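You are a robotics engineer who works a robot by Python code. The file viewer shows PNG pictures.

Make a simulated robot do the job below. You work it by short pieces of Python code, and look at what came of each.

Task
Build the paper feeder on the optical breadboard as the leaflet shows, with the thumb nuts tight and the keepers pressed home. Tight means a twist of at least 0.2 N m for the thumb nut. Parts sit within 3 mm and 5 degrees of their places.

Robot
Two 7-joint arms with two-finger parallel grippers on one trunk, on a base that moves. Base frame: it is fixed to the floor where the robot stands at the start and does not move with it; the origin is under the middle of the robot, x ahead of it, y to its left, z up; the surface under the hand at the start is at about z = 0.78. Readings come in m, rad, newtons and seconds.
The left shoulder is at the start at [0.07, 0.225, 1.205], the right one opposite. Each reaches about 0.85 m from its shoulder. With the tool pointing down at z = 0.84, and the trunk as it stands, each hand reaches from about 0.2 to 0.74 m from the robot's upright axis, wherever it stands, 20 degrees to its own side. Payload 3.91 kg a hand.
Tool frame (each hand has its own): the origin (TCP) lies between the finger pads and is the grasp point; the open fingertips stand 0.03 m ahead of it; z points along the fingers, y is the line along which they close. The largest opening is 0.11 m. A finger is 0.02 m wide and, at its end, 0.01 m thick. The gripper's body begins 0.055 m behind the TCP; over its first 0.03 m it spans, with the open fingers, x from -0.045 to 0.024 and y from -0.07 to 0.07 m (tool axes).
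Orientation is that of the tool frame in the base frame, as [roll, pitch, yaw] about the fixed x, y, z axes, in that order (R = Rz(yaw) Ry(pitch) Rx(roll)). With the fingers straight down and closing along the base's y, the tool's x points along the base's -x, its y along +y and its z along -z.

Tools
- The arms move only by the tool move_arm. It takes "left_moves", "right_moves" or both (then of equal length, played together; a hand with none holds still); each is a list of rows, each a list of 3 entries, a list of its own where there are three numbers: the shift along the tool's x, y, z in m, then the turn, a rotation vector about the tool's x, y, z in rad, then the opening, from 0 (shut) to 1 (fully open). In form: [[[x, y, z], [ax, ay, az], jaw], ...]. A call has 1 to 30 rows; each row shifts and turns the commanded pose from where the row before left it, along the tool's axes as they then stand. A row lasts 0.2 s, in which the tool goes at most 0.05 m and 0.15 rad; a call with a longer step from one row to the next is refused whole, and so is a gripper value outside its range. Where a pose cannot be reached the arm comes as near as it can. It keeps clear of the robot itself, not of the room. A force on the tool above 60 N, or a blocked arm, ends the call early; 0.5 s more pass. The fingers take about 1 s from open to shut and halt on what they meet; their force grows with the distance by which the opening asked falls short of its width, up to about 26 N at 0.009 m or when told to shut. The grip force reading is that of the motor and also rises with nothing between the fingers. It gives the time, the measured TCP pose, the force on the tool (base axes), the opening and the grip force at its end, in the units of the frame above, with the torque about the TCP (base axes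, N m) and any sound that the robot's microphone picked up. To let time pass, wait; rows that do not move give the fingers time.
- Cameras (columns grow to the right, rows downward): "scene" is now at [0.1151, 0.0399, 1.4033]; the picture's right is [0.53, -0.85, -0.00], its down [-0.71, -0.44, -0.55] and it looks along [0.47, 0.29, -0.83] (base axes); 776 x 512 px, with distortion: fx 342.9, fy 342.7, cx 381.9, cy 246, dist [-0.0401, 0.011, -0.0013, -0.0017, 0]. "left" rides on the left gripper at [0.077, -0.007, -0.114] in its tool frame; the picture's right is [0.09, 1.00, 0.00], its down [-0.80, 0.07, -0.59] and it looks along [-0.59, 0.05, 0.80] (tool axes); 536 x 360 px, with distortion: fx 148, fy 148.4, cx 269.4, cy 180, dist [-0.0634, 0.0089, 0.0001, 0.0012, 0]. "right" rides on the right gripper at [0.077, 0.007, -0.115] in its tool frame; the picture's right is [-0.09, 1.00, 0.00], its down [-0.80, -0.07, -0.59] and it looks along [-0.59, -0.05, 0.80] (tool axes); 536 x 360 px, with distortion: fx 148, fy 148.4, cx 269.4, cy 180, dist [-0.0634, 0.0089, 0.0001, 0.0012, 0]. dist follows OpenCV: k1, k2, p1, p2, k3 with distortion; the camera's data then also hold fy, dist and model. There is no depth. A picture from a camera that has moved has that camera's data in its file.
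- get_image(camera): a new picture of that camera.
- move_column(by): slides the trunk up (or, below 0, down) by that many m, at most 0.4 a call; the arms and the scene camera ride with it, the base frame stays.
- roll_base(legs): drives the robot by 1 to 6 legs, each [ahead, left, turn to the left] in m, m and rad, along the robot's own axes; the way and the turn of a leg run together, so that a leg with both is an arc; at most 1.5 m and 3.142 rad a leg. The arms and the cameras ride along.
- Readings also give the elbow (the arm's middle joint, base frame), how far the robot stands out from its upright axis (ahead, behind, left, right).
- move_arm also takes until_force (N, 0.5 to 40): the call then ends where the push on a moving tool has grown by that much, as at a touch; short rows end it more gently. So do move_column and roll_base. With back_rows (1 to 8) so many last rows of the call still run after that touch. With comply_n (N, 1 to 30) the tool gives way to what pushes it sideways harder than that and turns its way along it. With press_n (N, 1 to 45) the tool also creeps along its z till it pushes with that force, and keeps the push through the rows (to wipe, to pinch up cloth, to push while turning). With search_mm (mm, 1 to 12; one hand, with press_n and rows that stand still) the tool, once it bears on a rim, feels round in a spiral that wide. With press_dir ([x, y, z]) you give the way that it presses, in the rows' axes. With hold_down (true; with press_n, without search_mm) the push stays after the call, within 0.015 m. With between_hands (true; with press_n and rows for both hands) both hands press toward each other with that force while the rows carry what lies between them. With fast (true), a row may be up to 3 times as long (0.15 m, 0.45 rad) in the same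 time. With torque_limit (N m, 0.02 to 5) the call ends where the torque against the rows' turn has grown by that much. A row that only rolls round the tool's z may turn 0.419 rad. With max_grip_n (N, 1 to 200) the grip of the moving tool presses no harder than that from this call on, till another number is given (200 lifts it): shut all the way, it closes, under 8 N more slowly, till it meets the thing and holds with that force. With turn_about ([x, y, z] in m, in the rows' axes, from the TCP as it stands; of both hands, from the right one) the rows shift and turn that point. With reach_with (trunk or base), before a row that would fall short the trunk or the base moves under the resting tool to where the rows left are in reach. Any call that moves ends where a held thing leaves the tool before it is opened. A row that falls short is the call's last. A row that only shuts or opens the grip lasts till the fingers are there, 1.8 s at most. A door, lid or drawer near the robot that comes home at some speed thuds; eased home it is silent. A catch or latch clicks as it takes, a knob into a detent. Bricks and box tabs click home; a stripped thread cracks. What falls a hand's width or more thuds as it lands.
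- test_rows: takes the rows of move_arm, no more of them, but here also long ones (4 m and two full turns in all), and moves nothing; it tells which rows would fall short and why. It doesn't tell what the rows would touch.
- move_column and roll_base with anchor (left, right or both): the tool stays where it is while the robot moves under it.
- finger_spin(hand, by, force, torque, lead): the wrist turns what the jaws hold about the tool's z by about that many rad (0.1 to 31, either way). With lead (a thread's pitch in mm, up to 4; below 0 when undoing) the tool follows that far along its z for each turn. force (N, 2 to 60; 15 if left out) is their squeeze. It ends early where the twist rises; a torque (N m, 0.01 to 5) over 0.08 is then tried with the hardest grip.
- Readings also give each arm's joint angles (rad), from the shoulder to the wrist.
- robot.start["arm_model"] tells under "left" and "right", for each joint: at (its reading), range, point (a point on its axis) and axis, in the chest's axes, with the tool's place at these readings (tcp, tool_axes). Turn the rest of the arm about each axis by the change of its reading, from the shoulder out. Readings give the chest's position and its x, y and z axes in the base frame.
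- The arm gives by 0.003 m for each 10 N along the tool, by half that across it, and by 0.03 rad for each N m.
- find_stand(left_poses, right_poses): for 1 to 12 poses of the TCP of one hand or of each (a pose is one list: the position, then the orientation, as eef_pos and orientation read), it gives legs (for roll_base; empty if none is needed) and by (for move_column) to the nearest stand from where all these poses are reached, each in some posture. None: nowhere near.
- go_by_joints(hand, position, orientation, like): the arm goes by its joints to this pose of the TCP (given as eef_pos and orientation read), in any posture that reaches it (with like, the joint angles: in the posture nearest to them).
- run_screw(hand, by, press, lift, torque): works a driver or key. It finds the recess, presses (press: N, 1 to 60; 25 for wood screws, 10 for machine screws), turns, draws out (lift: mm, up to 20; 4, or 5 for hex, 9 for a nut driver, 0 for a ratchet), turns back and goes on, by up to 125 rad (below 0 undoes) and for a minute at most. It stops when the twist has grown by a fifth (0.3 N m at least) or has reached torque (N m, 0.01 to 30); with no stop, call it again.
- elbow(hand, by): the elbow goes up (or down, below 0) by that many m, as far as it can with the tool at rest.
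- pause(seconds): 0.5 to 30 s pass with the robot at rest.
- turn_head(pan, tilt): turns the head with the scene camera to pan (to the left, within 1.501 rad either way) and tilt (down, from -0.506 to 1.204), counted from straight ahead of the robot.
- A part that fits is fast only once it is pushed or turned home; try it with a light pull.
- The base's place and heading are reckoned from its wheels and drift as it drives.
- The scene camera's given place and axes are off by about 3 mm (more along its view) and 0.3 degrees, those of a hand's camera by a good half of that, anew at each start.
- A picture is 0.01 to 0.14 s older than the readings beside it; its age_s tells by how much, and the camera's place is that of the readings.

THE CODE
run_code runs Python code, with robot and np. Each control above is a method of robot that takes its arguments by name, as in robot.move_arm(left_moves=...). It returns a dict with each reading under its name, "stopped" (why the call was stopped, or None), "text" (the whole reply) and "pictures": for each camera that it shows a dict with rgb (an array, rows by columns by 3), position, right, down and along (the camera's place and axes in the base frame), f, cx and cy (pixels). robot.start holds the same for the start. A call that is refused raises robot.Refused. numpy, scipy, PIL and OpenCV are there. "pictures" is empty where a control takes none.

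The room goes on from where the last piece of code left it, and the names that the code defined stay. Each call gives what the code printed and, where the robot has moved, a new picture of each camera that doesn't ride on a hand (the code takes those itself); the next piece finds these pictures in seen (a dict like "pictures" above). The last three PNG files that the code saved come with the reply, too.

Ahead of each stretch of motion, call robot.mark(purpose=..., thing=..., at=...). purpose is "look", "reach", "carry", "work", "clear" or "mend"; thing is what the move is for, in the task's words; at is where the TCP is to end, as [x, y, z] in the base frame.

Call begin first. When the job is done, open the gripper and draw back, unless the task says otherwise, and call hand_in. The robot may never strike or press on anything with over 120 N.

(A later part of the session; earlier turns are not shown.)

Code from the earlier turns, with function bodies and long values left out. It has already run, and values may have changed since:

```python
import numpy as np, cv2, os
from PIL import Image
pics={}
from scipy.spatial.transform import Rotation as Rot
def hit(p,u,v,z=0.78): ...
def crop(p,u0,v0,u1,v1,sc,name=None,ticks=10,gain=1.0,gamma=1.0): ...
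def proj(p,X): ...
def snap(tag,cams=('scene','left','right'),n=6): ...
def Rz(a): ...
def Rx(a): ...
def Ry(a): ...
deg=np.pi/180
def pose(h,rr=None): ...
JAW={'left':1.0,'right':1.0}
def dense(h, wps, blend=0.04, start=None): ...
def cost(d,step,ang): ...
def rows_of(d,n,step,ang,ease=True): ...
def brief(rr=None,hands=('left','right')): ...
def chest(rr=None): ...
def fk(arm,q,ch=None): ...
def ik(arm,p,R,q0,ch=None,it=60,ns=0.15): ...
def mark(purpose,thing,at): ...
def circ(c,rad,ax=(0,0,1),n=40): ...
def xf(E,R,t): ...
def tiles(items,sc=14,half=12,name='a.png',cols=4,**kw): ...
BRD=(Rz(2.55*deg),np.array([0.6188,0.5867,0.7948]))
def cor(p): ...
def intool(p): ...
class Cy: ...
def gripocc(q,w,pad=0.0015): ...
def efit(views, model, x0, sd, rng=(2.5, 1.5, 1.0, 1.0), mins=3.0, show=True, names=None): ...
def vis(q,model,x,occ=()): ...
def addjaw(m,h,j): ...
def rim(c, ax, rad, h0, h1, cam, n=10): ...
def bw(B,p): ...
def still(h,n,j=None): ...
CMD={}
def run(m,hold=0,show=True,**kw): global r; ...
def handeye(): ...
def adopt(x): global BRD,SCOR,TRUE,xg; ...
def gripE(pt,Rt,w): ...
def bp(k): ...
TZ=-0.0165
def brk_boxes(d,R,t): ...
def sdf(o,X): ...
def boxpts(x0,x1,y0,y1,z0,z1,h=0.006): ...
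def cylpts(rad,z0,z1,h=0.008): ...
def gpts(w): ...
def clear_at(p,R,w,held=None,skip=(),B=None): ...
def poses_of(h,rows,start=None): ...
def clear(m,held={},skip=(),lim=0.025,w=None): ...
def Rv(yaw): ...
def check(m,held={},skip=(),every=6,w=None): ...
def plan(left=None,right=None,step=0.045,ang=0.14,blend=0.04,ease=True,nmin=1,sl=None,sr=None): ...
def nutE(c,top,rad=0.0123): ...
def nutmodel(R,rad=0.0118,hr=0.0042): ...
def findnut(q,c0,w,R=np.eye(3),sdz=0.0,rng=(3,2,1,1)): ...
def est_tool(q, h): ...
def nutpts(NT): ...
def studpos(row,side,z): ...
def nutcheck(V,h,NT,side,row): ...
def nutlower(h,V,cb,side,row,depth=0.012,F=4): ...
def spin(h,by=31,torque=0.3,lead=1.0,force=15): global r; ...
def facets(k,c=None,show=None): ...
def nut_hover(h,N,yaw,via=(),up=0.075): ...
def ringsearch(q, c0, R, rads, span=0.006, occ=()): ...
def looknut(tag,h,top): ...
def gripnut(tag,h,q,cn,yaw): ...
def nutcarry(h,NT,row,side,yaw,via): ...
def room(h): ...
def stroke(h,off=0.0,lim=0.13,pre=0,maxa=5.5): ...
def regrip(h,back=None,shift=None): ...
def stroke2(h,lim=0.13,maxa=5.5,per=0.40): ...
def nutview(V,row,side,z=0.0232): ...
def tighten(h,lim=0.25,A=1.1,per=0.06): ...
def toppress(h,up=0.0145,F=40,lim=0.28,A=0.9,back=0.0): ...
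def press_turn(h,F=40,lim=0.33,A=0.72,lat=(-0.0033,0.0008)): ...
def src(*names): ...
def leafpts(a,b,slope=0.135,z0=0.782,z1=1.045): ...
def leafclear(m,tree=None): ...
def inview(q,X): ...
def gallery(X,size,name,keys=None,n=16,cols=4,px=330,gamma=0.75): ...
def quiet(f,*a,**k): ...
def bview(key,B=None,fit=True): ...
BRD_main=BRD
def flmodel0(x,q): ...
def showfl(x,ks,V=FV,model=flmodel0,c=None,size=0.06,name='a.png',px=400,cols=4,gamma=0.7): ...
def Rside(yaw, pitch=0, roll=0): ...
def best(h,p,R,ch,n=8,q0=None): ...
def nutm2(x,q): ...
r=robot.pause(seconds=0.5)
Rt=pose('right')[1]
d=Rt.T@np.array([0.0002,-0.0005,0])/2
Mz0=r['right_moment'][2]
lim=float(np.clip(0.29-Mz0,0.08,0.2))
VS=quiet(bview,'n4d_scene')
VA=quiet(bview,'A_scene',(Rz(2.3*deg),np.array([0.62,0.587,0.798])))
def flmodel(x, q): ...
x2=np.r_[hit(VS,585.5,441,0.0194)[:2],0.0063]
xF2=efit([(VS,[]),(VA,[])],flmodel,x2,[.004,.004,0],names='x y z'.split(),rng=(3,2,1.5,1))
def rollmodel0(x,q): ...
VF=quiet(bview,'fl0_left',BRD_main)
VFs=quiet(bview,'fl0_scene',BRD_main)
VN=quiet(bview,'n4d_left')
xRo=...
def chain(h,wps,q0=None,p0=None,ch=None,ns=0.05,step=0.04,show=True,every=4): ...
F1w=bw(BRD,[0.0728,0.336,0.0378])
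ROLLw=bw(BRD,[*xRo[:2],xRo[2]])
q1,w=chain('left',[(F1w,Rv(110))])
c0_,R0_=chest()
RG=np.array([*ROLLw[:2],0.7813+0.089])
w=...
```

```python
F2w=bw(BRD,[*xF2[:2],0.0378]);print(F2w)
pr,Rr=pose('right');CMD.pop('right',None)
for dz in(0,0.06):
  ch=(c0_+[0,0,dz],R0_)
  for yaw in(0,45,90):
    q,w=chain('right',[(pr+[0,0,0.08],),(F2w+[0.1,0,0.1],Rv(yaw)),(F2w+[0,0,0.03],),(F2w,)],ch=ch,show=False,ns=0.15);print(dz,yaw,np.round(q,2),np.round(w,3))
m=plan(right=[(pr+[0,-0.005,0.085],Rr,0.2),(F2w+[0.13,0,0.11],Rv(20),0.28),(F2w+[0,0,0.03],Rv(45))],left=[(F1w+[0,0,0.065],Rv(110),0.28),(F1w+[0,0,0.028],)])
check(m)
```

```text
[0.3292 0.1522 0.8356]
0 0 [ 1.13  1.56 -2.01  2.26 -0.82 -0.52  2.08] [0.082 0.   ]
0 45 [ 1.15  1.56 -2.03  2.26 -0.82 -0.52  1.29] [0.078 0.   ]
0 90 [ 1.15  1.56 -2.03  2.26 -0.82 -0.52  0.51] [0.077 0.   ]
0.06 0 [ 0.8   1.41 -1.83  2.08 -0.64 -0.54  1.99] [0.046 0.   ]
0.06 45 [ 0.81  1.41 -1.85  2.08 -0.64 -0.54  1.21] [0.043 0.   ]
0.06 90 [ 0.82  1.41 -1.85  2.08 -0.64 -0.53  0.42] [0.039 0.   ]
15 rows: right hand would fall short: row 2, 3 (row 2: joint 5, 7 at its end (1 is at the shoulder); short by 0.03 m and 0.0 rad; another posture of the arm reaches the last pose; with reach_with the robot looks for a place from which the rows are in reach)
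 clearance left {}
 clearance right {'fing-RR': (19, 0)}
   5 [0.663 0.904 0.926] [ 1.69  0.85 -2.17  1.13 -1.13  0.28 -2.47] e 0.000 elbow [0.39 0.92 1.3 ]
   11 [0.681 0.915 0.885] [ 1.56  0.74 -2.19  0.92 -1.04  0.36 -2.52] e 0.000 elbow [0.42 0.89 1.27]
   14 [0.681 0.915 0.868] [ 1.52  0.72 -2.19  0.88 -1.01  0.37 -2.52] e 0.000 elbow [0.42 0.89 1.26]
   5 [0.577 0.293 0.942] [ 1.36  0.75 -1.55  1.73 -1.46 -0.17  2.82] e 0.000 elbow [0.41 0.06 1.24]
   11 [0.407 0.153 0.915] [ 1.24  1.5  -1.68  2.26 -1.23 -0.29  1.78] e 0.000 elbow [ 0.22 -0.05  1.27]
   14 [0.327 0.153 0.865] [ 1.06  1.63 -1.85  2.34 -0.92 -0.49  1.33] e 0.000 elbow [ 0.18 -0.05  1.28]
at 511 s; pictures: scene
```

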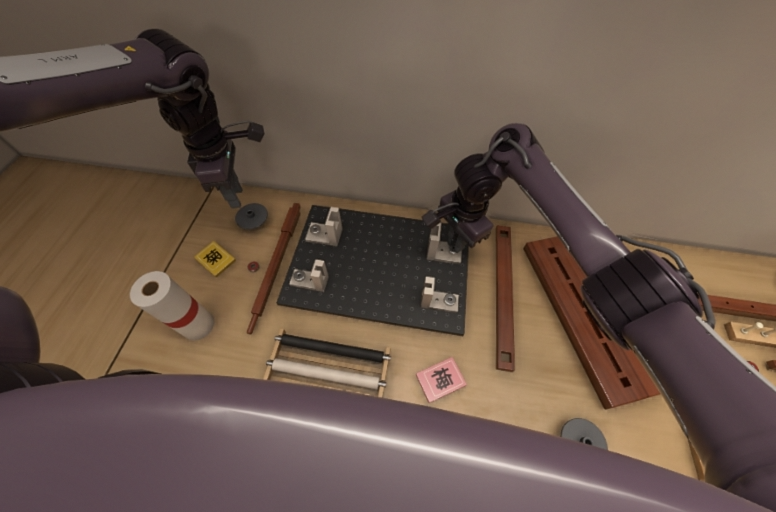

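```python
m=plan(right=[(pr+[-0.003,-0.012,0.03],Rv(-36),0.15),(np.array([0.60,0.31,0.90]),Rv(-5),0.25),(np.array([0.45,0.17,0.91]),Rv(35),0.28)],left=[(F1w+[0,0,0.065],Rv(110),0.28),(F1w+[0,0,0.022],)])
t_=robot.test_rows(**m)['text'];print(t_);clear(m)
if 'every row' in t_:
    mark('reach','flange',F1w+[0,0,0.022])
    run(m,hold=1)
    snap('f1a');q=cor(pics['f1a_left'])
    def flW(x,q):
        E,O=flmodel0(np.r_[x[:3],0.040,x[2]+0.0131,0.00836,0.0051,0.009],q);return E[:-1],O[:2]
    xf1=efit([(q,gripocc(q,r['left_grip_width']))],flW,[*F1w[:2],F1w[2]-0.0315],[.004,.004,.002],names='x y zd'.split(),rng=(4,2,1.5,1))
    print('tcp',q['tcp'],'cmd',CMD['left'][0]);showfl(xf1,[0],[q],flW,cols=1,px=800)
```

```text
every row is in reach
 clearance left {}
 clearance right {'fing-RR': (21, 0)}
  meas-cmd left [-0.5 -1.   0.6] [-0.04 -0.05  0.11]
  meas-cmd right [-1.3 -0.7 -5. ] [ 0.44  0.02 -0.01]
t 514.5 stopped None
  left [0.6803 0.9141 0.8582] rpy* [ -0.03   0.06 109.41] F [-0.8, -0.4, -0.2] M [0.03, 0.0, 0.01] w 0.0305 gf 0.0 q [ 1.5   0.71 -2.19  0.86 -1.    0.37 -2.52]
  right [0.4487 0.1693 0.905 ] rpy* [ 0.38 -0.23 34.3 ] F [0.1, 0.5, 0.1] M [0.03, 0.04, -0.01] w 0.0304 gf 0.1 q [ 1.36  1.34 -1.79  2.15 -1.23 -0.26  1.74]
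  > left joints allow a turn about the tool's z of: [0.698, -6.109]
  > right joints allow a turn about the tool's z of: [1.222, -4.712]
pts [125] rms 0.23
  x=680.79(0.12) y=914.48(0.14) zd=806.39(0.34)
tcp [0.6795 0.9137 0.8595] cmd [0.6808 0.9151 0.8576]
at 515 s; pictures: scene, a.png
```

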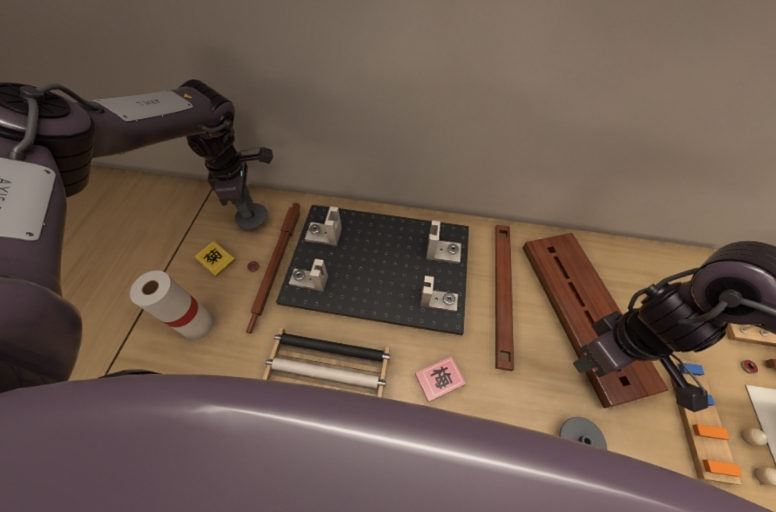

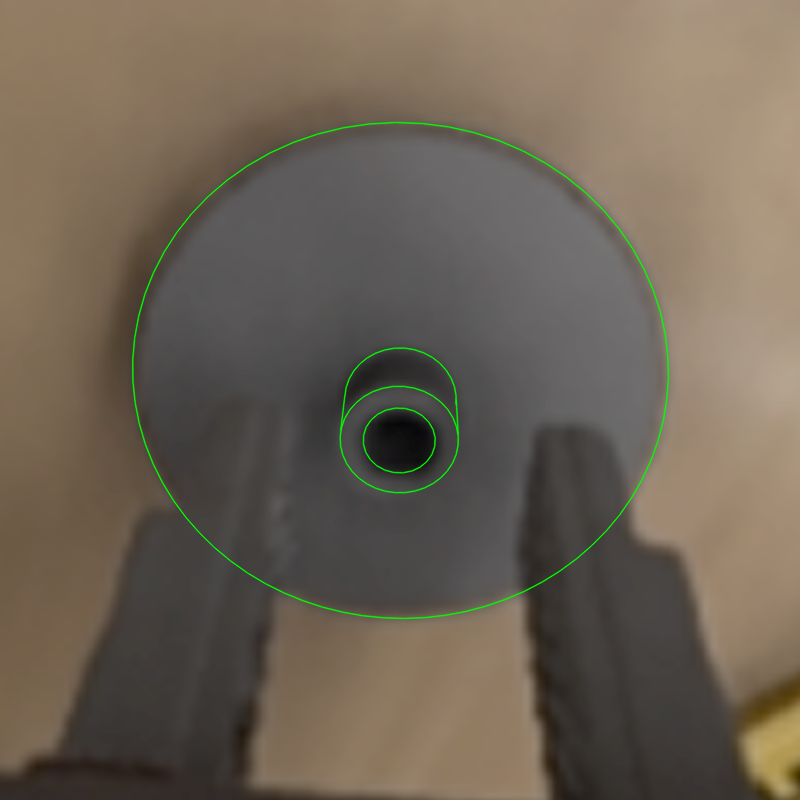

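```python
G=np.array([xf1[0],xf1[1],0.8055+0.0315]);mark('reach','flange',G)
m=plan(left=[(G+[0,0,0.012],Rv(110)),(G,)],sl=q,step=0.008,blend=0.003)
run(addjaw(m,'left',0.0),hold=1)
def flT(x,q):  # flange in the tool frame: x,y,z of the disc's hub-side face; tilt about y
    Rm=Ry(x[3])@Rx(x[4])@np.diag([1,-1,-1.]);c=x[:3];cam=Rm.T@(q['position']-c)
    E,O=flmodel0(np.r_[0,0,0,0.040,0.0131,0.00836,0.0051,0.009],{'position':cam})
    return xf(E[:-1],Rm,c),[Cy(0.00836,0,0.0131,Rm,c)]
def flin(tag,h,x0=None):
    qq=intool(pics[tag+'_'+h]);x=efit([(qq,gripocc(qq,0.017))],flT,[0,0,0.0315,0,0] if x0 is None else x0,[.003,.002,.002,.03,.03],names='x y z ty tx'.split(),rng=(3,2,1.5,1));showfl(x,[0],[qq],flT,cols=1,px=700,name='b.png');return x
snap('f1b',('left',));xT1=flin('f1b','left')
```

```text
meas-cmd left [ 0.9 -2.1  0.2] [-0.07  0.01 -0.28]
t 516.4 stopped None
  left [0.683  0.9138 0.8353] rpy* [ -0.03   0.06 108.84] F [-0.1, -0.4, 0.4] M [0.0, 0.01, -0.02] w 0.017 gf 26.1 q [ 1.43  0.66 -2.2   0.77 -0.95  0.4  -2.53]
  > left joints allow a turn about the tool's z of: [0.698, -6.283]
pts [78] rms 0.21
  x=-0.85(0.20) y=-0.33(0.11) z=29.73(0.37) ty=4.00(5.89) tx=16.38(7.55)
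at 516 s; pictures: scene, b.png
```

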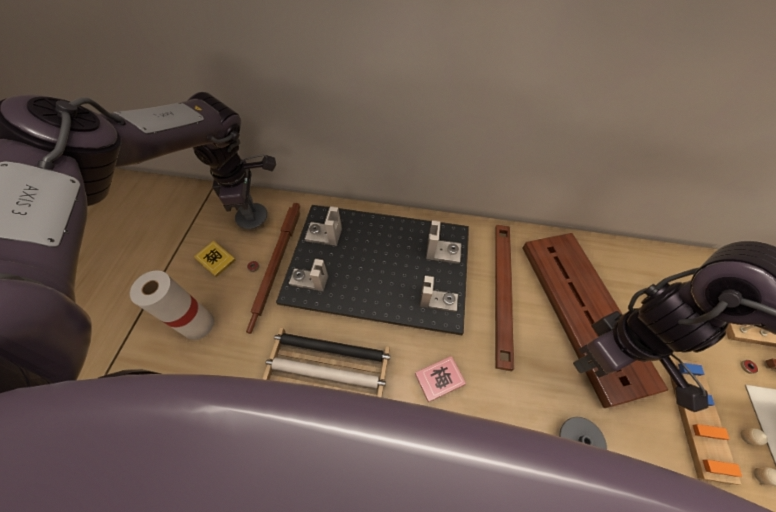

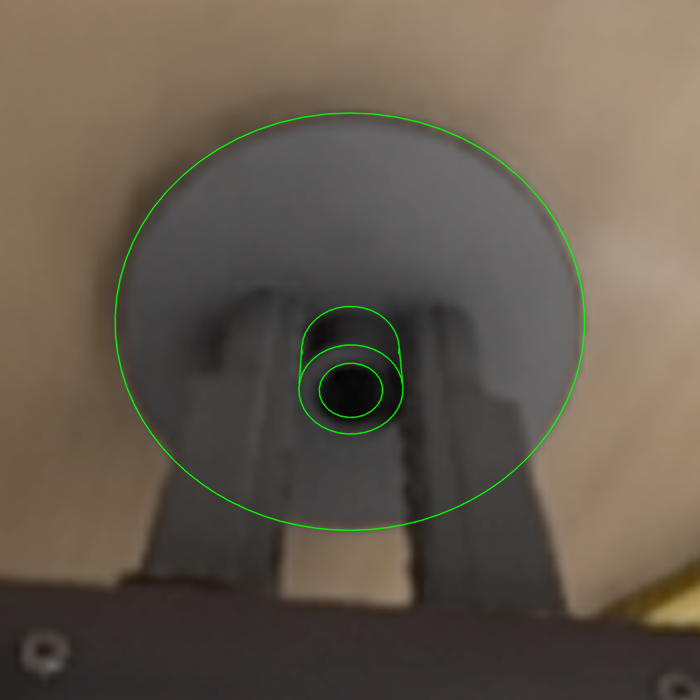

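```python
mark('carry','flange',pose('left')[0]+[0,0,0.07])
r=robot.move_column(by=0.07);CMD.clear();brief();print(r['chest position'])
pl,Rl=pose('left');pr,Rr=pose('right');CMD['left']=(pl,Rl);CMD['right']=(pr,Rr)
FT=np.array([-0.0007,-0.0002,0.0305])
Rt=Rv(105);Ph=ROLLw+[0,0,0.023+0.010]-Rt@FT
def flpts(FT): return np.vstack([cylpts(0.04,FT[2],FT[2]+0.003,0.004),cylpts(0.0125,FT[2],FT[2]+0.023,0.004)])
m=plan(left=[(np.array([0.60,0.918,0.99]),),(Ph+[0.075,0,0.008],Rt),(Ph,)],right=[(F2w+[0.03,0,0.075],Rv(45),0.28),(F2w+[0,0,0.03],Rv(45))],step=0.04)
check(m,held={'left':flpts(FT)},every=3)
```

```text
t 517.9 stopped None
  left [0.6825 0.9149 0.9041] rpy* [ -0.03   0.06 108.9 ] F [0.3, -0.1, -0.6] M [0.02, 0.02, 0.01] w 0.017 gf 25.9 q [ 1.44  0.66 -2.21  0.78 -0.95  0.4  -2.52]
  right [0.4476 0.1702 0.9758] rpy* [ 0.26 -0.23 34.41] F [-0.3, 0.3, 0.0] M [0.02, -0.02, 0.0] w 0.0304 gf 0.0 q [ 1.44  1.33 -1.87  2.15 -1.22 -0.26  1.75]
[0.1166, 0.4747, 1.355]
10 rows: every row is in reach
 clearance left {'held-roll': (10, 9)}
 clearance right {}
   2 [0.614 0.916 0.975] [ 1.69  1.01 -2.18  1.31 -1.09  0.18 -2.48] e 0.000 elbow [0.36 0.94 1.36]
   5 [0.514 0.92  1.02 ] [ 1.9   1.4  -2.19  1.76 -1.28  0.   -2.53] e 0.000 elbow [0.25 0.99 1.37]
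   8 [0.411 0.922 1.027] [ 1.98  1.81 -2.14  2.06 -1.46 -0.16 -2.62] e 0.000 elbow [0.14 0.99 1.32]
   9 [0.397 0.922 1.026] [ 1.95  1.86 -2.11  2.09 -1.47 -0.18 -2.64] e 0.004 elbow [0.12 0.99 1.32]
   2 [0.406 0.16  0.947] [ 1.36  1.41 -1.94  2.2  -1.1  -0.35  1.6 ] e 0.000 elbow [ 0.25 -0.05  1.33]
   5 [0.362 0.152 0.913] [ 1.26  1.48 -2.03  2.22 -0.92 -0.46  1.4 ] e 0.000 elbow [ 0.22 -0.05  1.33]
   8 [0.33  0.15  0.871] [ 1.15  1.46 -2.13  2.16 -0.7  -0.52  1.27] e 0.000 elbow [ 0.22 -0.05  1.32]
   9 [0.326 0.15  0.864] [ 1.13  1.45 -2.14  2.15 -0.67 -0.53  1.25] e 0.000 elbow [ 0.23 -0.05  1.32]
at 518 s; pictures: scene
```

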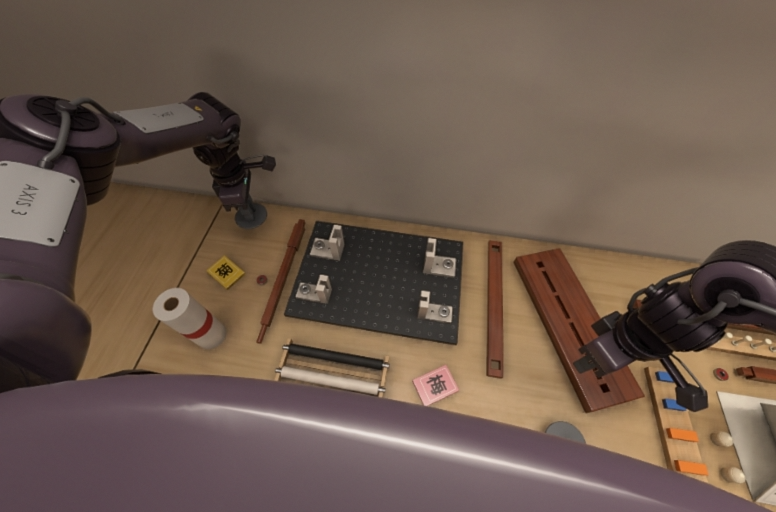

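```python
mark('carry','flange',Ph)
run(m,hold=1)
snap('f1c');ql=cor(pics['f1c_left']);qs=cor(pics['f1c_scene']);qr=cor(pics['f1c_right'])
xT1=flin('f1c','left',xT1)
Image.fromarray(np.hstack([crop(ql,198,70,338,210,5,gamma=0.7,ticks=20),crop(qs,*(proj(qs,ROLLw)[0]-[50,50]),*(proj(qs,ROLLw)[0]+[50,50]),7,gamma=0.7,ticks=20)[:700,:700]])).save('a.png')
```

```text
meas-cmd left [-1.1 -4.5 -0.3] [-0.05 -0.05  0.24]
  meas-cmd right [-0.2 -0.1  1.2] [-0.23  0.1  -0.04]
t 520.4 stopped None
  left [0.398  0.9195 1.0227] rpy* [ -0.03   0.06 104.54] F [0.5, -0.1, -0.9] M [-0.02, 0.02, 0.0] w 0.017 gf 26.3 q [ 1.72  1.82 -1.96  2.1  -1.38 -0.16 -2.62]
  right [0.329  0.1521 0.8668] rpy* [-0.09  0.23 44.27] F [-0.3, -0.3, 1.0] M [0.0, -0.04, 0.03] w 0.0304 gf 0.1 q [ 1.09  1.44 -2.09  2.14 -0.67 -0.53  1.26]
  > left joints allow a turn about the tool's z of: [0.349, -5.585]
  > right joints allow a turn about the tool's z of: [1.745, -4.189]
pts [93] rms 0.22
  x=-1.60(0.13) y=-0.10(0.07) z=31.21(0.26) ty=-8.64(5.53) tx=6.71(6.72)
at 520 s; pictures: scene, b.png, a.png
```

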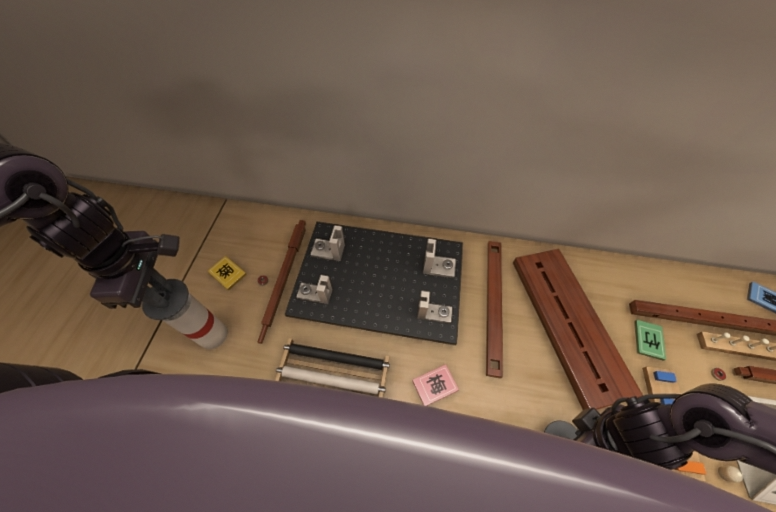

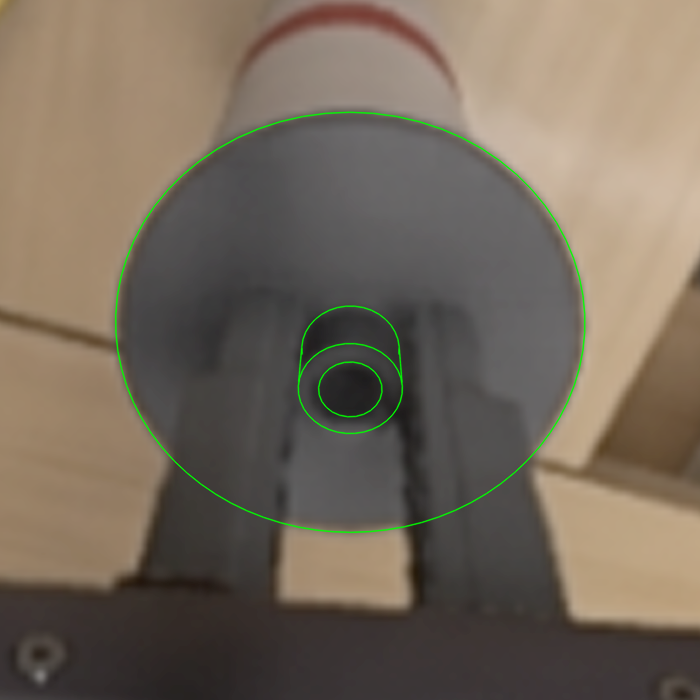

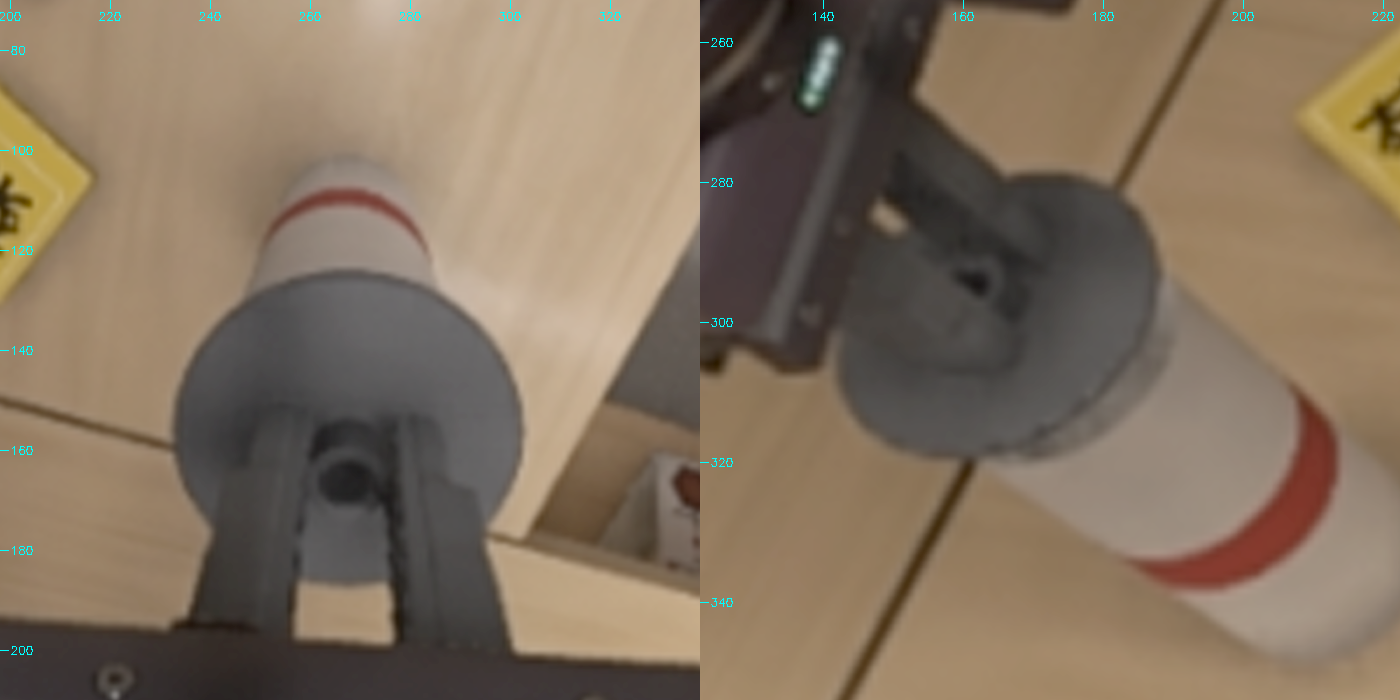

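```python
def rollmodel1(x,q):
    cx,cy,zt,R,za,zb=x;ax=np.array([0,0,1.]);c=lambda z:np.array([cx,cy,z])
    return circ(c(zt),R,n=73)+rim(c(0),ax,R,TZ+0.003,zt-0.003,q['position'],n=30)+circ(c(za),R+0.0002,n=73)+circ(c(zb),R+0.0002,n=73),[Cy(R,TZ,zt,t=c(0))]
xx=efit([(VS,[]),(VFs,[]),(VF,gripocc(VF,0.04)),(VN,gripocc(VN,0.03))],rollmodel1,[*xRo[:4],0.0605,0.0845],[.003,.003,.003,.002,.003,.003],names='x y zt R za zb'.split())
showfl(xx,[0,1,2,3],[VS,VFs,VF,VN],rollmodel1,c=np.r_[xRo[:2],0.08],size=0.14,name='b.png')
RR_=0.033;RL=0.179;BW=xx[5]-xx[4]
def frame_z(ax):
    ax=np.array(ax,float);ax/=np.linalg.norm(ax);u=np.cross(ax,[1,0,0] if abs(ax[0])<0.9 else [0,1,0]);u/=np.linalg.norm(u);return np.stack([u,np.cross(ax,u),ax],1)
def rollE(c,ax,q,ends=(1,-1),core=True):
    ax=np.array(ax,float);ax/=np.linalg.norm(ax);E=rim(c,ax,RR_,-RL/2+0.003,RL/2-0.003,q['position'],n=40)
    for s_ in(1,-1): E+=circ(c+ax*s_*BW/2,RR_+0.0002,ax,n=73)
    for s_ in ends:
        E+=circ(c+ax*s_*RL/2,RR_,ax,n=73)
        if core: E+=circ(c+ax*s_*RL/2,0.0133,ax,n=37)
    return E,[Cy(RR_,-RL/2,RL/2,frame_z(ax),c)]
def flE(c,ax,q,hub=True):   # c: centre of the disc's hub-side face, ax points to the hub
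    Rm=frame_z(ax);cam=Rm.T@(q['position']-c);E,O=flmodel0(np.r_[0,0,0,0.040,0.0131,0.0085,0.0051,0.009],{'position':cam})
    E=E[:-1] if hub else E[:1]
    return xf(E,Rm,c),[Cy(0.0085,0,0.0131,Rm,c),Cy(0.04,-0.003,0,Rm,c)]
def both(x,q):
    E1,O1=rollE(x[:3],[0,0,1],q,ends=(1,),core=False);E2,O2=flE(x[3:6],-ql['Rt'][:,2],q);return E1+E2,O1+O2
fc=ql['tcp']+ql['Rt']@[-0.0013,-0.0001,0.0308];x0=np.r_[ROLLw-[0,0,0.089],fc];print(x0)
go=gripocc(ql,0.017);T=[]
for q,oc in((ql,go),(qs,go)):
    x=efit([(q,oc)],both,x0,[.004,.004,0,.004,.004,0],names='rx ry rz fx fy fz'.split(),rng=(3,2,1.5,1));print('flange-roll',(x[3:5]-x[:2])*1000)
    u,v=proj(q,ROLLw-[0,0,0.03])[0];T.append((q,u,v,vis(q,both,x,oc)))
tiles(T,sc=7,half=52,cols=2,gamma=0.7)
```

```text
pts [198, 201, 8, 41] rms 0.18
  x=-208.53(0.06) y=353.76(0.13) zt=161.60(0.18) R=32.99(0.04) za=57.57(0.19) zb=86.10(0.23)
[0.3991 0.9247 0.8705 0.3954 0.9215 0.9914]
pts [200] rms 0.22
  rx=396.99(0.09) ry=925.03(0.09) fx=395.43(0.07) fy=921.67(0.07)
flange-roll [-1.5559 -3.3619]
pts [258] rms 0.21
  rx=399.95(0.08) ry=924.35(0.09) fx=396.94(0.12) fy=919.49(0.17)
flange-roll [-3.0117 -4.8517]
at 520 s; pictures: b.png, a.png
```

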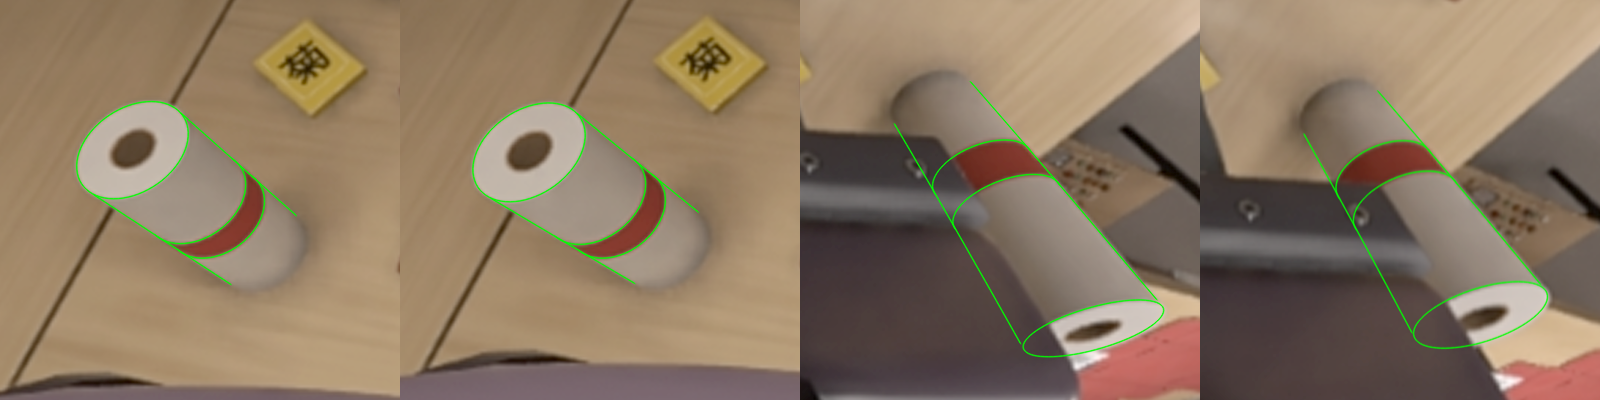

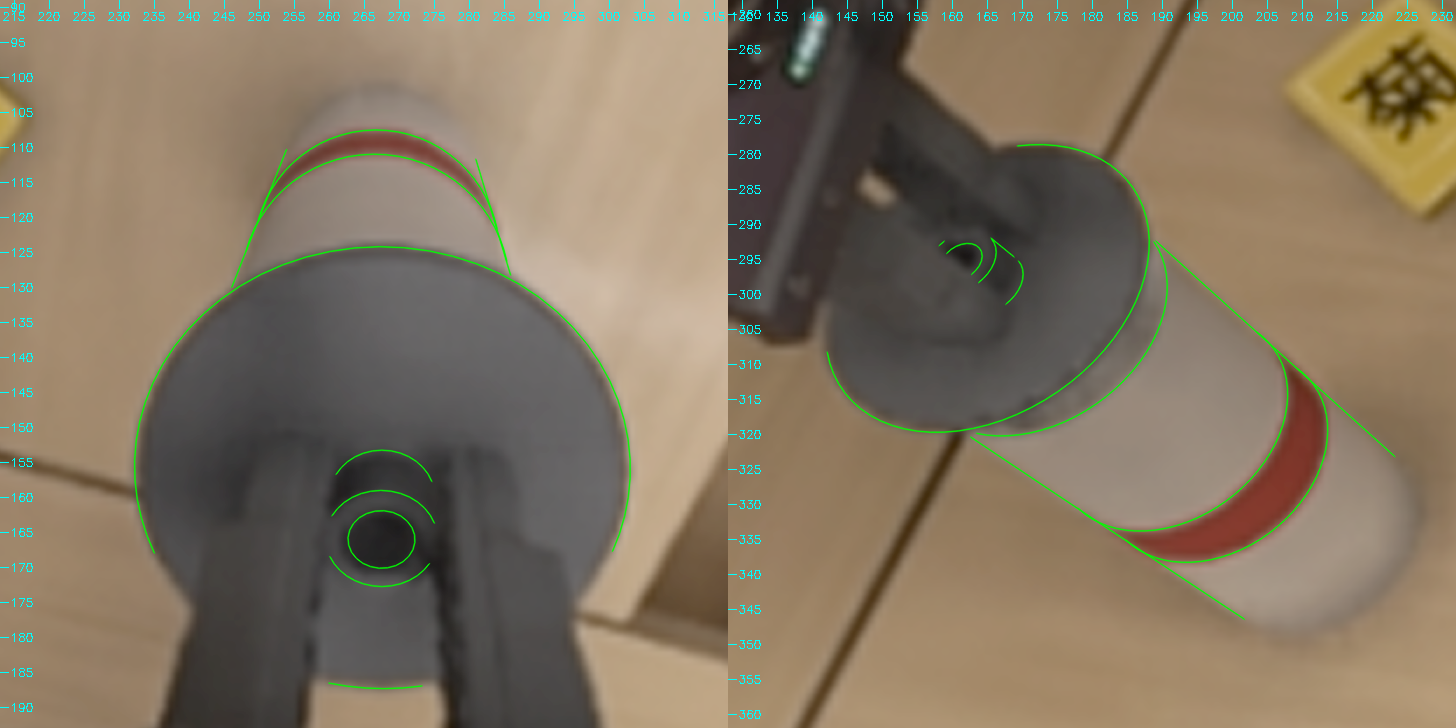

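```python
RL=0.180
def nudge(h,d,n=3,rot=None,hold=1,jaw=None,**kw):
    Rt=pose(h)[1];dd=Rt.T@np.array(d,float)/n;w=np.zeros(3) if rot is None else Rt.T@np.array(rot,float)/n
    j=JAW[h] if jaw is None else jaw
    return run({h+'_moves':[[[float(v) for v in dd],[float(v) for v in w],j]]*n},hold=hold,**kw)
mark('carry','flange',ROLLw+[0,0,0.0338])
nudge('left',[0.0018,0.003,-0.005])
def meas_f1(tag):
    global ql
    snap(tag,('left','scene'));ql=cor(pics[tag+'_left']);qs=cor(pics[tag+'_scene'])
    fc=ql['tcp']+ql['Rt']@[-0.0013,-0.0001,0.0308];x0=np.r_[ROLLw-[0,0,0.0898],fc];go=gripocc(ql,0.017);T=[];print('disc z over roll top',(fc[2]-ROLLw[2])*1000)
    for q,oc in((ql,go),(qs,go)):
        x=efit([(q,oc)],both,x0,[.004,.004,0,.004,.004,0],names='rx ry rz fx fy fz'.split(),rng=(3,2,1.5,1));print('flange-roll',(x[3:5]-x[:2])*1000)
        u,v=proj(q,ROLLw-[0,0,0.03])[0];T.append((q,u,v,vis(q,both,x,oc)))
    tiles(T,sc=7,half=52,cols=2,gamma=0.7)
meas_f1('f1d')
```

```text
meas-cmd left [-1.  -3.7  0.2] [-0.05 -0.05  0.24]
t 521.9 stopped None
  left [0.3999 0.9233 1.0182] rpy* [ -0.03   0.06 104.54] F [0.0, -0.3, 0.6] M [0.03, -0.03, 0.04] w 0.017 gf 26.0 q [ 1.68  1.81 -1.94  2.08 -1.35 -0.15 -2.63]
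  > left joints allow a turn about the tool's z of: [0.349, -5.585]
disc z over roll top 28.365900381252306
pts [209] rms 0.24
  rx=396.71(0.10) ry=924.62(0.08) fx=397.11(0.07) fy=924.99(0.07)
flange-roll [0.3988 0.3735]
pts [254] rms 0.21
  rx=400.06(0.07) ry=924.66(0.09) fx=398.73(0.12) fy=922.84(0.16)
flange-roll [-1.3241 -1.822 ]
at 522 s; pictures: scene, a.png
```

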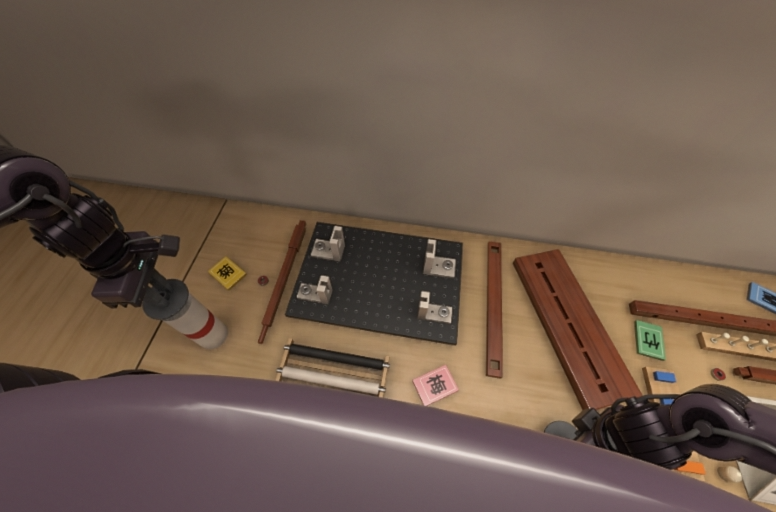

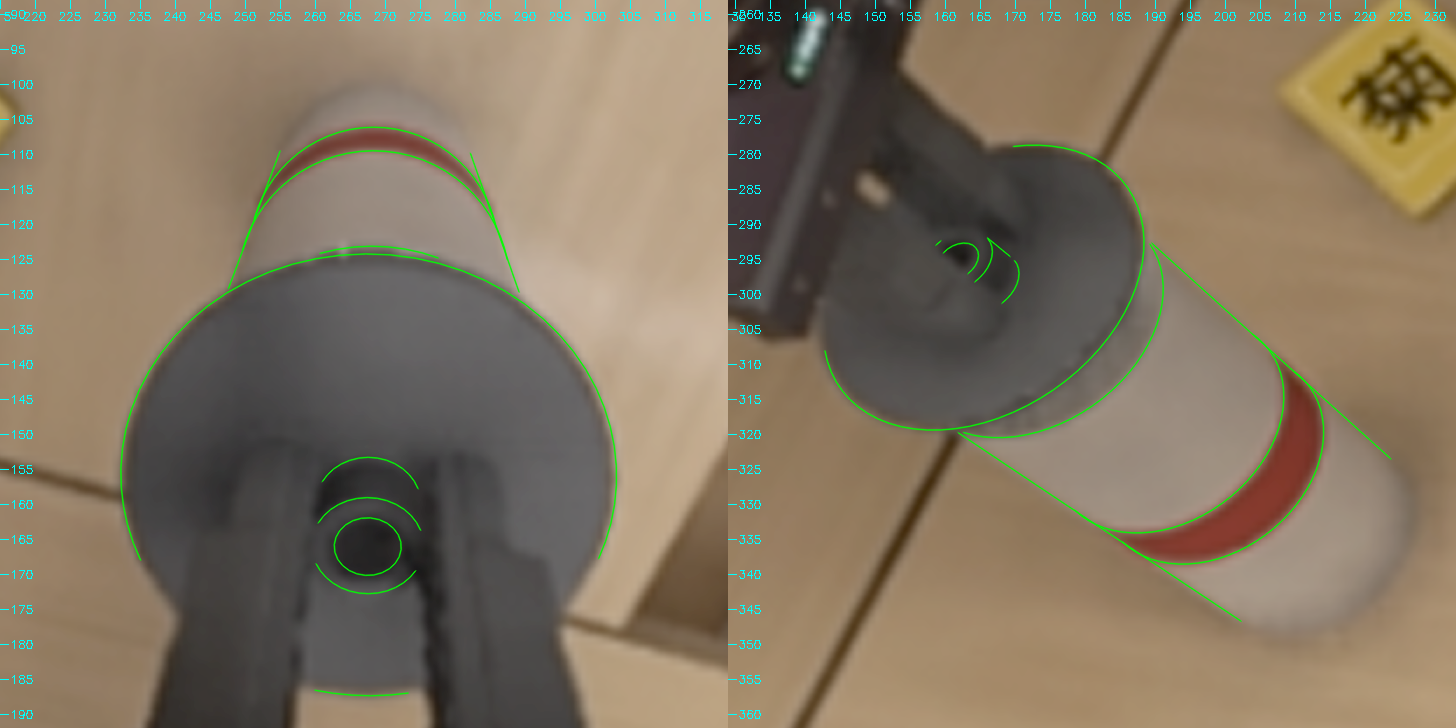

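```python
z0=pose('left')[0][2]
nudge('left',[0,0,-0.028],n=10,hold=0,until_force=3)
print('went',(z0-pose('left')[0][2])*1000);meas_f1('f1e')
```

```text
t 524.5 stopped stopped in row 10 (left hand): the force on the tool changed by as much as was asked; the commanded pose now lies on the row's line, as far along as the tool got
  left [0.4006 0.9246 0.9948] rpy* [  0.09   0.06 104.54] F [-0.6, -0.8, -0.4] M [-0.02, 0.0, -0.02] w 0.017 gf 25.6 q [ 1.64  1.78 -1.99  2.05 -1.26 -0.17 -2.64]
  > left joints allow a turn about the tool's z of: [0.349, -5.585]
  > stopped in row 10 (left hand): the force on the tool changed by as much as was asked; the commanded pose now lies on the row's line, as far along as the tool got
went 23.399999999999977
disc z over roll top 5.59869487773379
pts [194] rms 0.24
  rx=398.41(0.10) ry=923.87(0.08) fx=398.96(0.07) fy=923.82(0.07)
flange-roll [ 0.5466 -0.0435]
pts [215] rms 0.19
  rx=400.32(0.09) ry=925.11(0.12) fx=398.88(0.11) fy=922.74(0.14)
flange-roll [-1.4375 -2.3694]
at 524 s; pictures: scene, a.png
```

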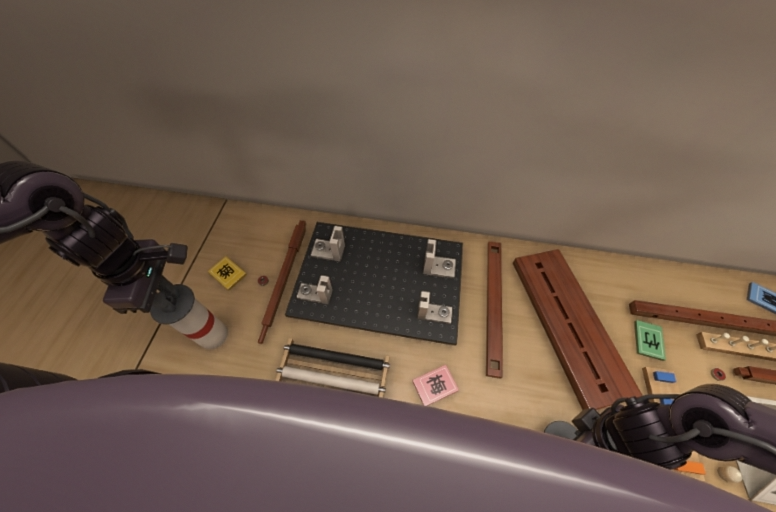

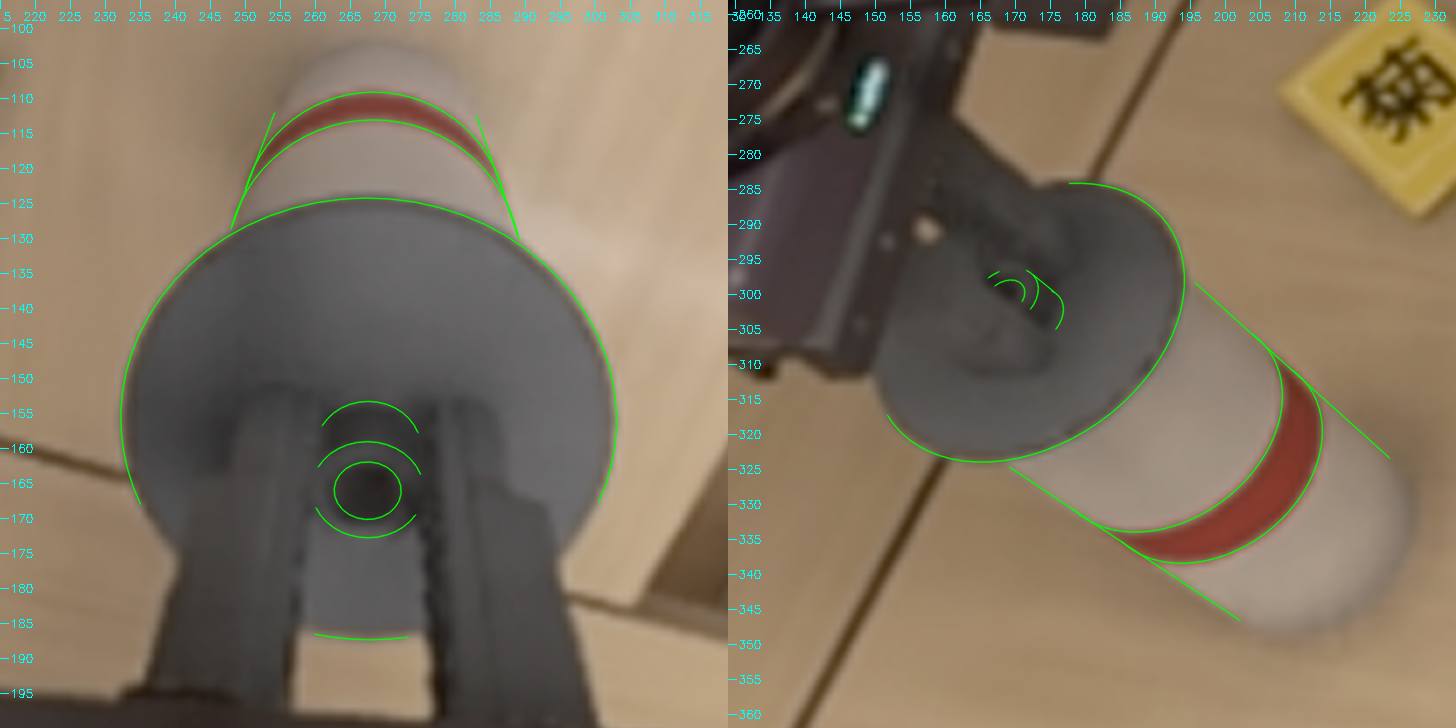

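```python
mark('work','flange',pose('left')[0]-[0,0,0.002])
z0=pose('left')[0][2]
run(still('left',5,0.0),press_n=15)
print('went',(z0-pose('left')[0][2])*1000);print(r['text'].split('head pan')[1]);meas_f1('f1f');xT1=flin('f1f','left',xT1)
```

```text
t 525.6 stopped None
  left [0.4002 0.9232 0.995 ] rpy* [  0.09  -0.23 104.6 ] F [-1.8, -0.3, 13.9] M [-0.01, 0.11, 0.05] w 0.017 gf 26.2 q [ 1.63  1.78 -1.99  2.04 -1.25 -0.18 -2.64]
  > left joints allow a turn about the tool's z of: [0.349, -5.585]
went -0.19999999999997797
, tilt: [0.202, 0.998]
disc z over roll top 5.971108299354988
pts [186] rms 0.23
  rx=397.89(0.10) ry=925.44(0.08) fx=398.28(0.07) fy=924.97(0.07)
flange-roll [ 0.3837 -0.4759]
pts [220] rms 0.19
  rx=400.12(0.09) ry=924.71(0.12) fx=398.59(0.11) fy=921.83(0.14)
flange-roll [-1.5389 -2.8822]
pts [92] rms 0.21
  x=-1.63(0.12) y=-0.08(0.07) z=30.91(0.25) ty=-5.21(5.41) tx=0.06(6.78)
at 526 s; pictures: scene, a.png, b.png
```

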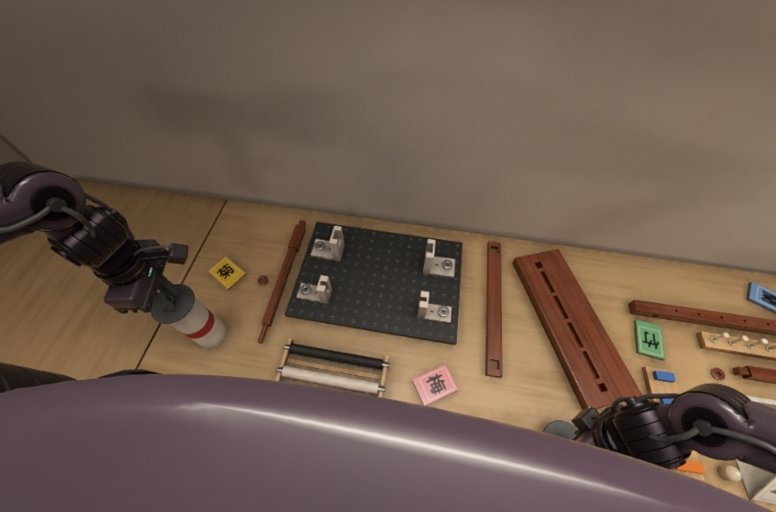

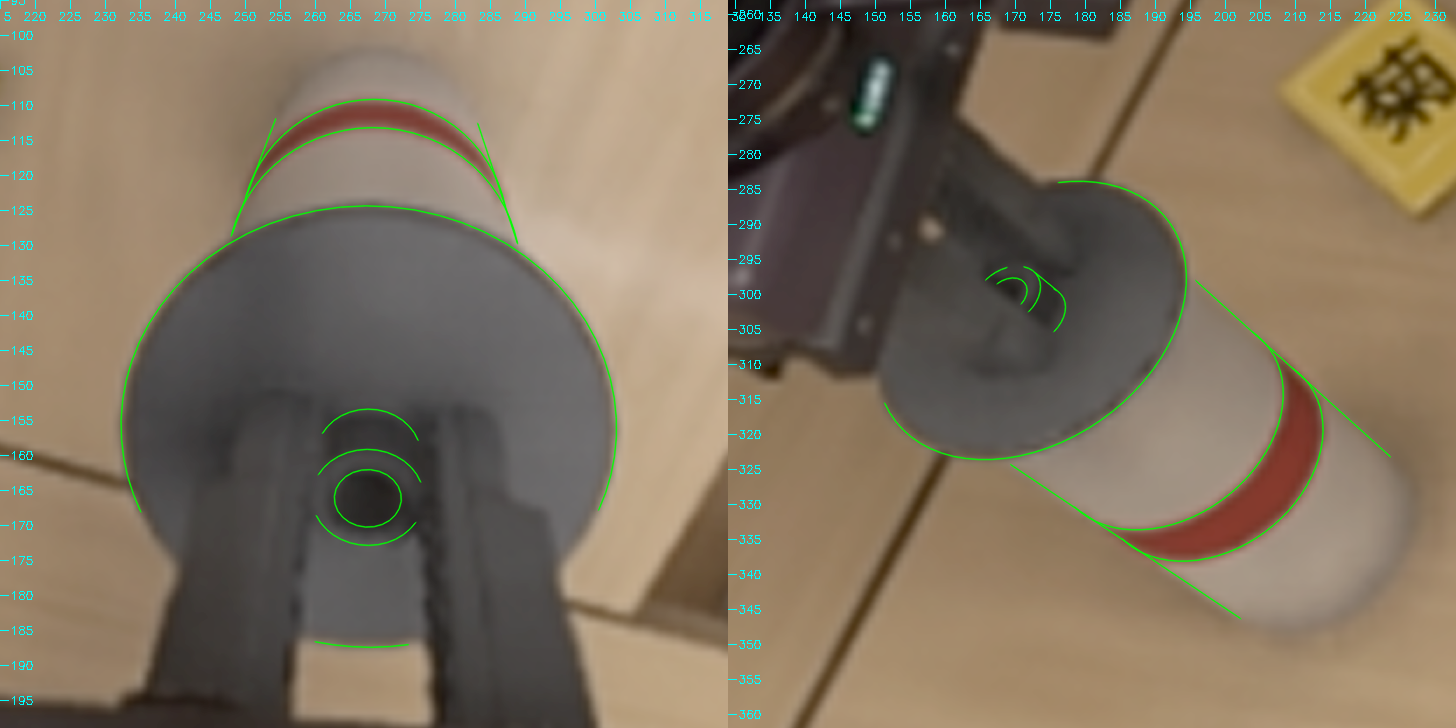

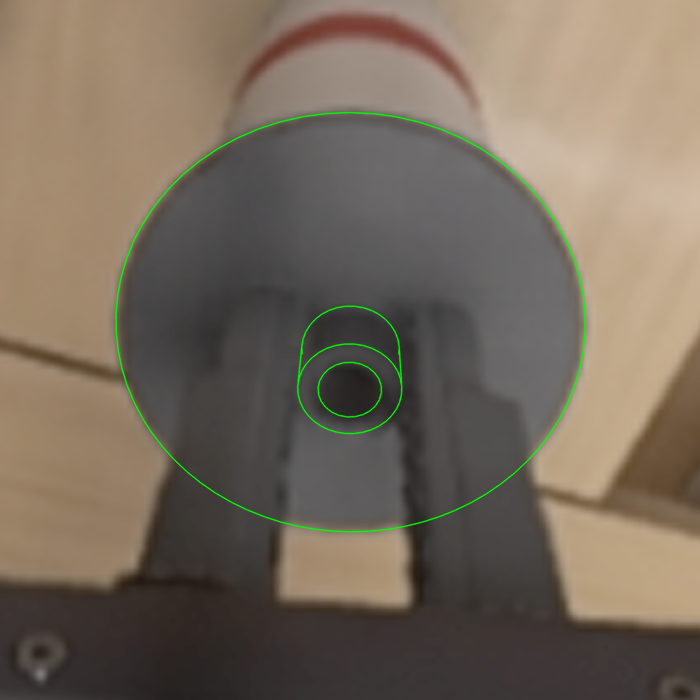

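```python
z0=pose('left')[0][2];mark('work','flange',pose('left')[0]+[0,0,0.004])
nudge('left',[0.0003,0.0008,0.009],n=3,hold=3)
print('went',(pose('left')[0][2]-z0)*1000,r['left_mean force']);meas_f1('f1g')
T=[]
for k in('f1f','f1g'):
    qs=cor(pics[k+'_scene']);E,O=rollE(np.r_[0.4001,0.9247,ROLLw[2]-0.0898],[0,0,1],qs,ends=(-1,),core=False);T.append((qs,205,325,E))
tiles(T,sc=12,half=30,cols=2,name='b.png')
```

```text
meas-cmd left [ 2.5  2.2 -5.4] [-0.21 -0.11 -0.06]
t 526.9 stopped None
  left [0.403  0.9262 0.9986] rpy* [  0.03   0.   104.54] F [0.2, -0.1, 0.2] M [-0.02, 0.0, -0.02] w 0.017 gf 26.0 q [ 1.63  1.78 -1.98  2.04 -1.26 -0.17 -2.65]
  > left joints allow a turn about the tool's z of: [0.349, -5.585]
went 3.6000000000000476 [-0.42, -0.19, -0.57]
disc z over roll top 8.8448325307785
pts [184] rms 0.22
  rx=397.96(0.10) ry=926.88(0.08) fx=399.49(0.07) fy=927.44(0.07)
flange-roll [1.5337 0.559 ]
pts [222] rms 0.21
  rx=401.54(0.09) ry=926.58(0.12) fx=400.97(0.13) fy=924.45(0.14)
flange-roll [-0.5682 -2.1243]
at 527 s; pictures: scene, a.png, b.png
```

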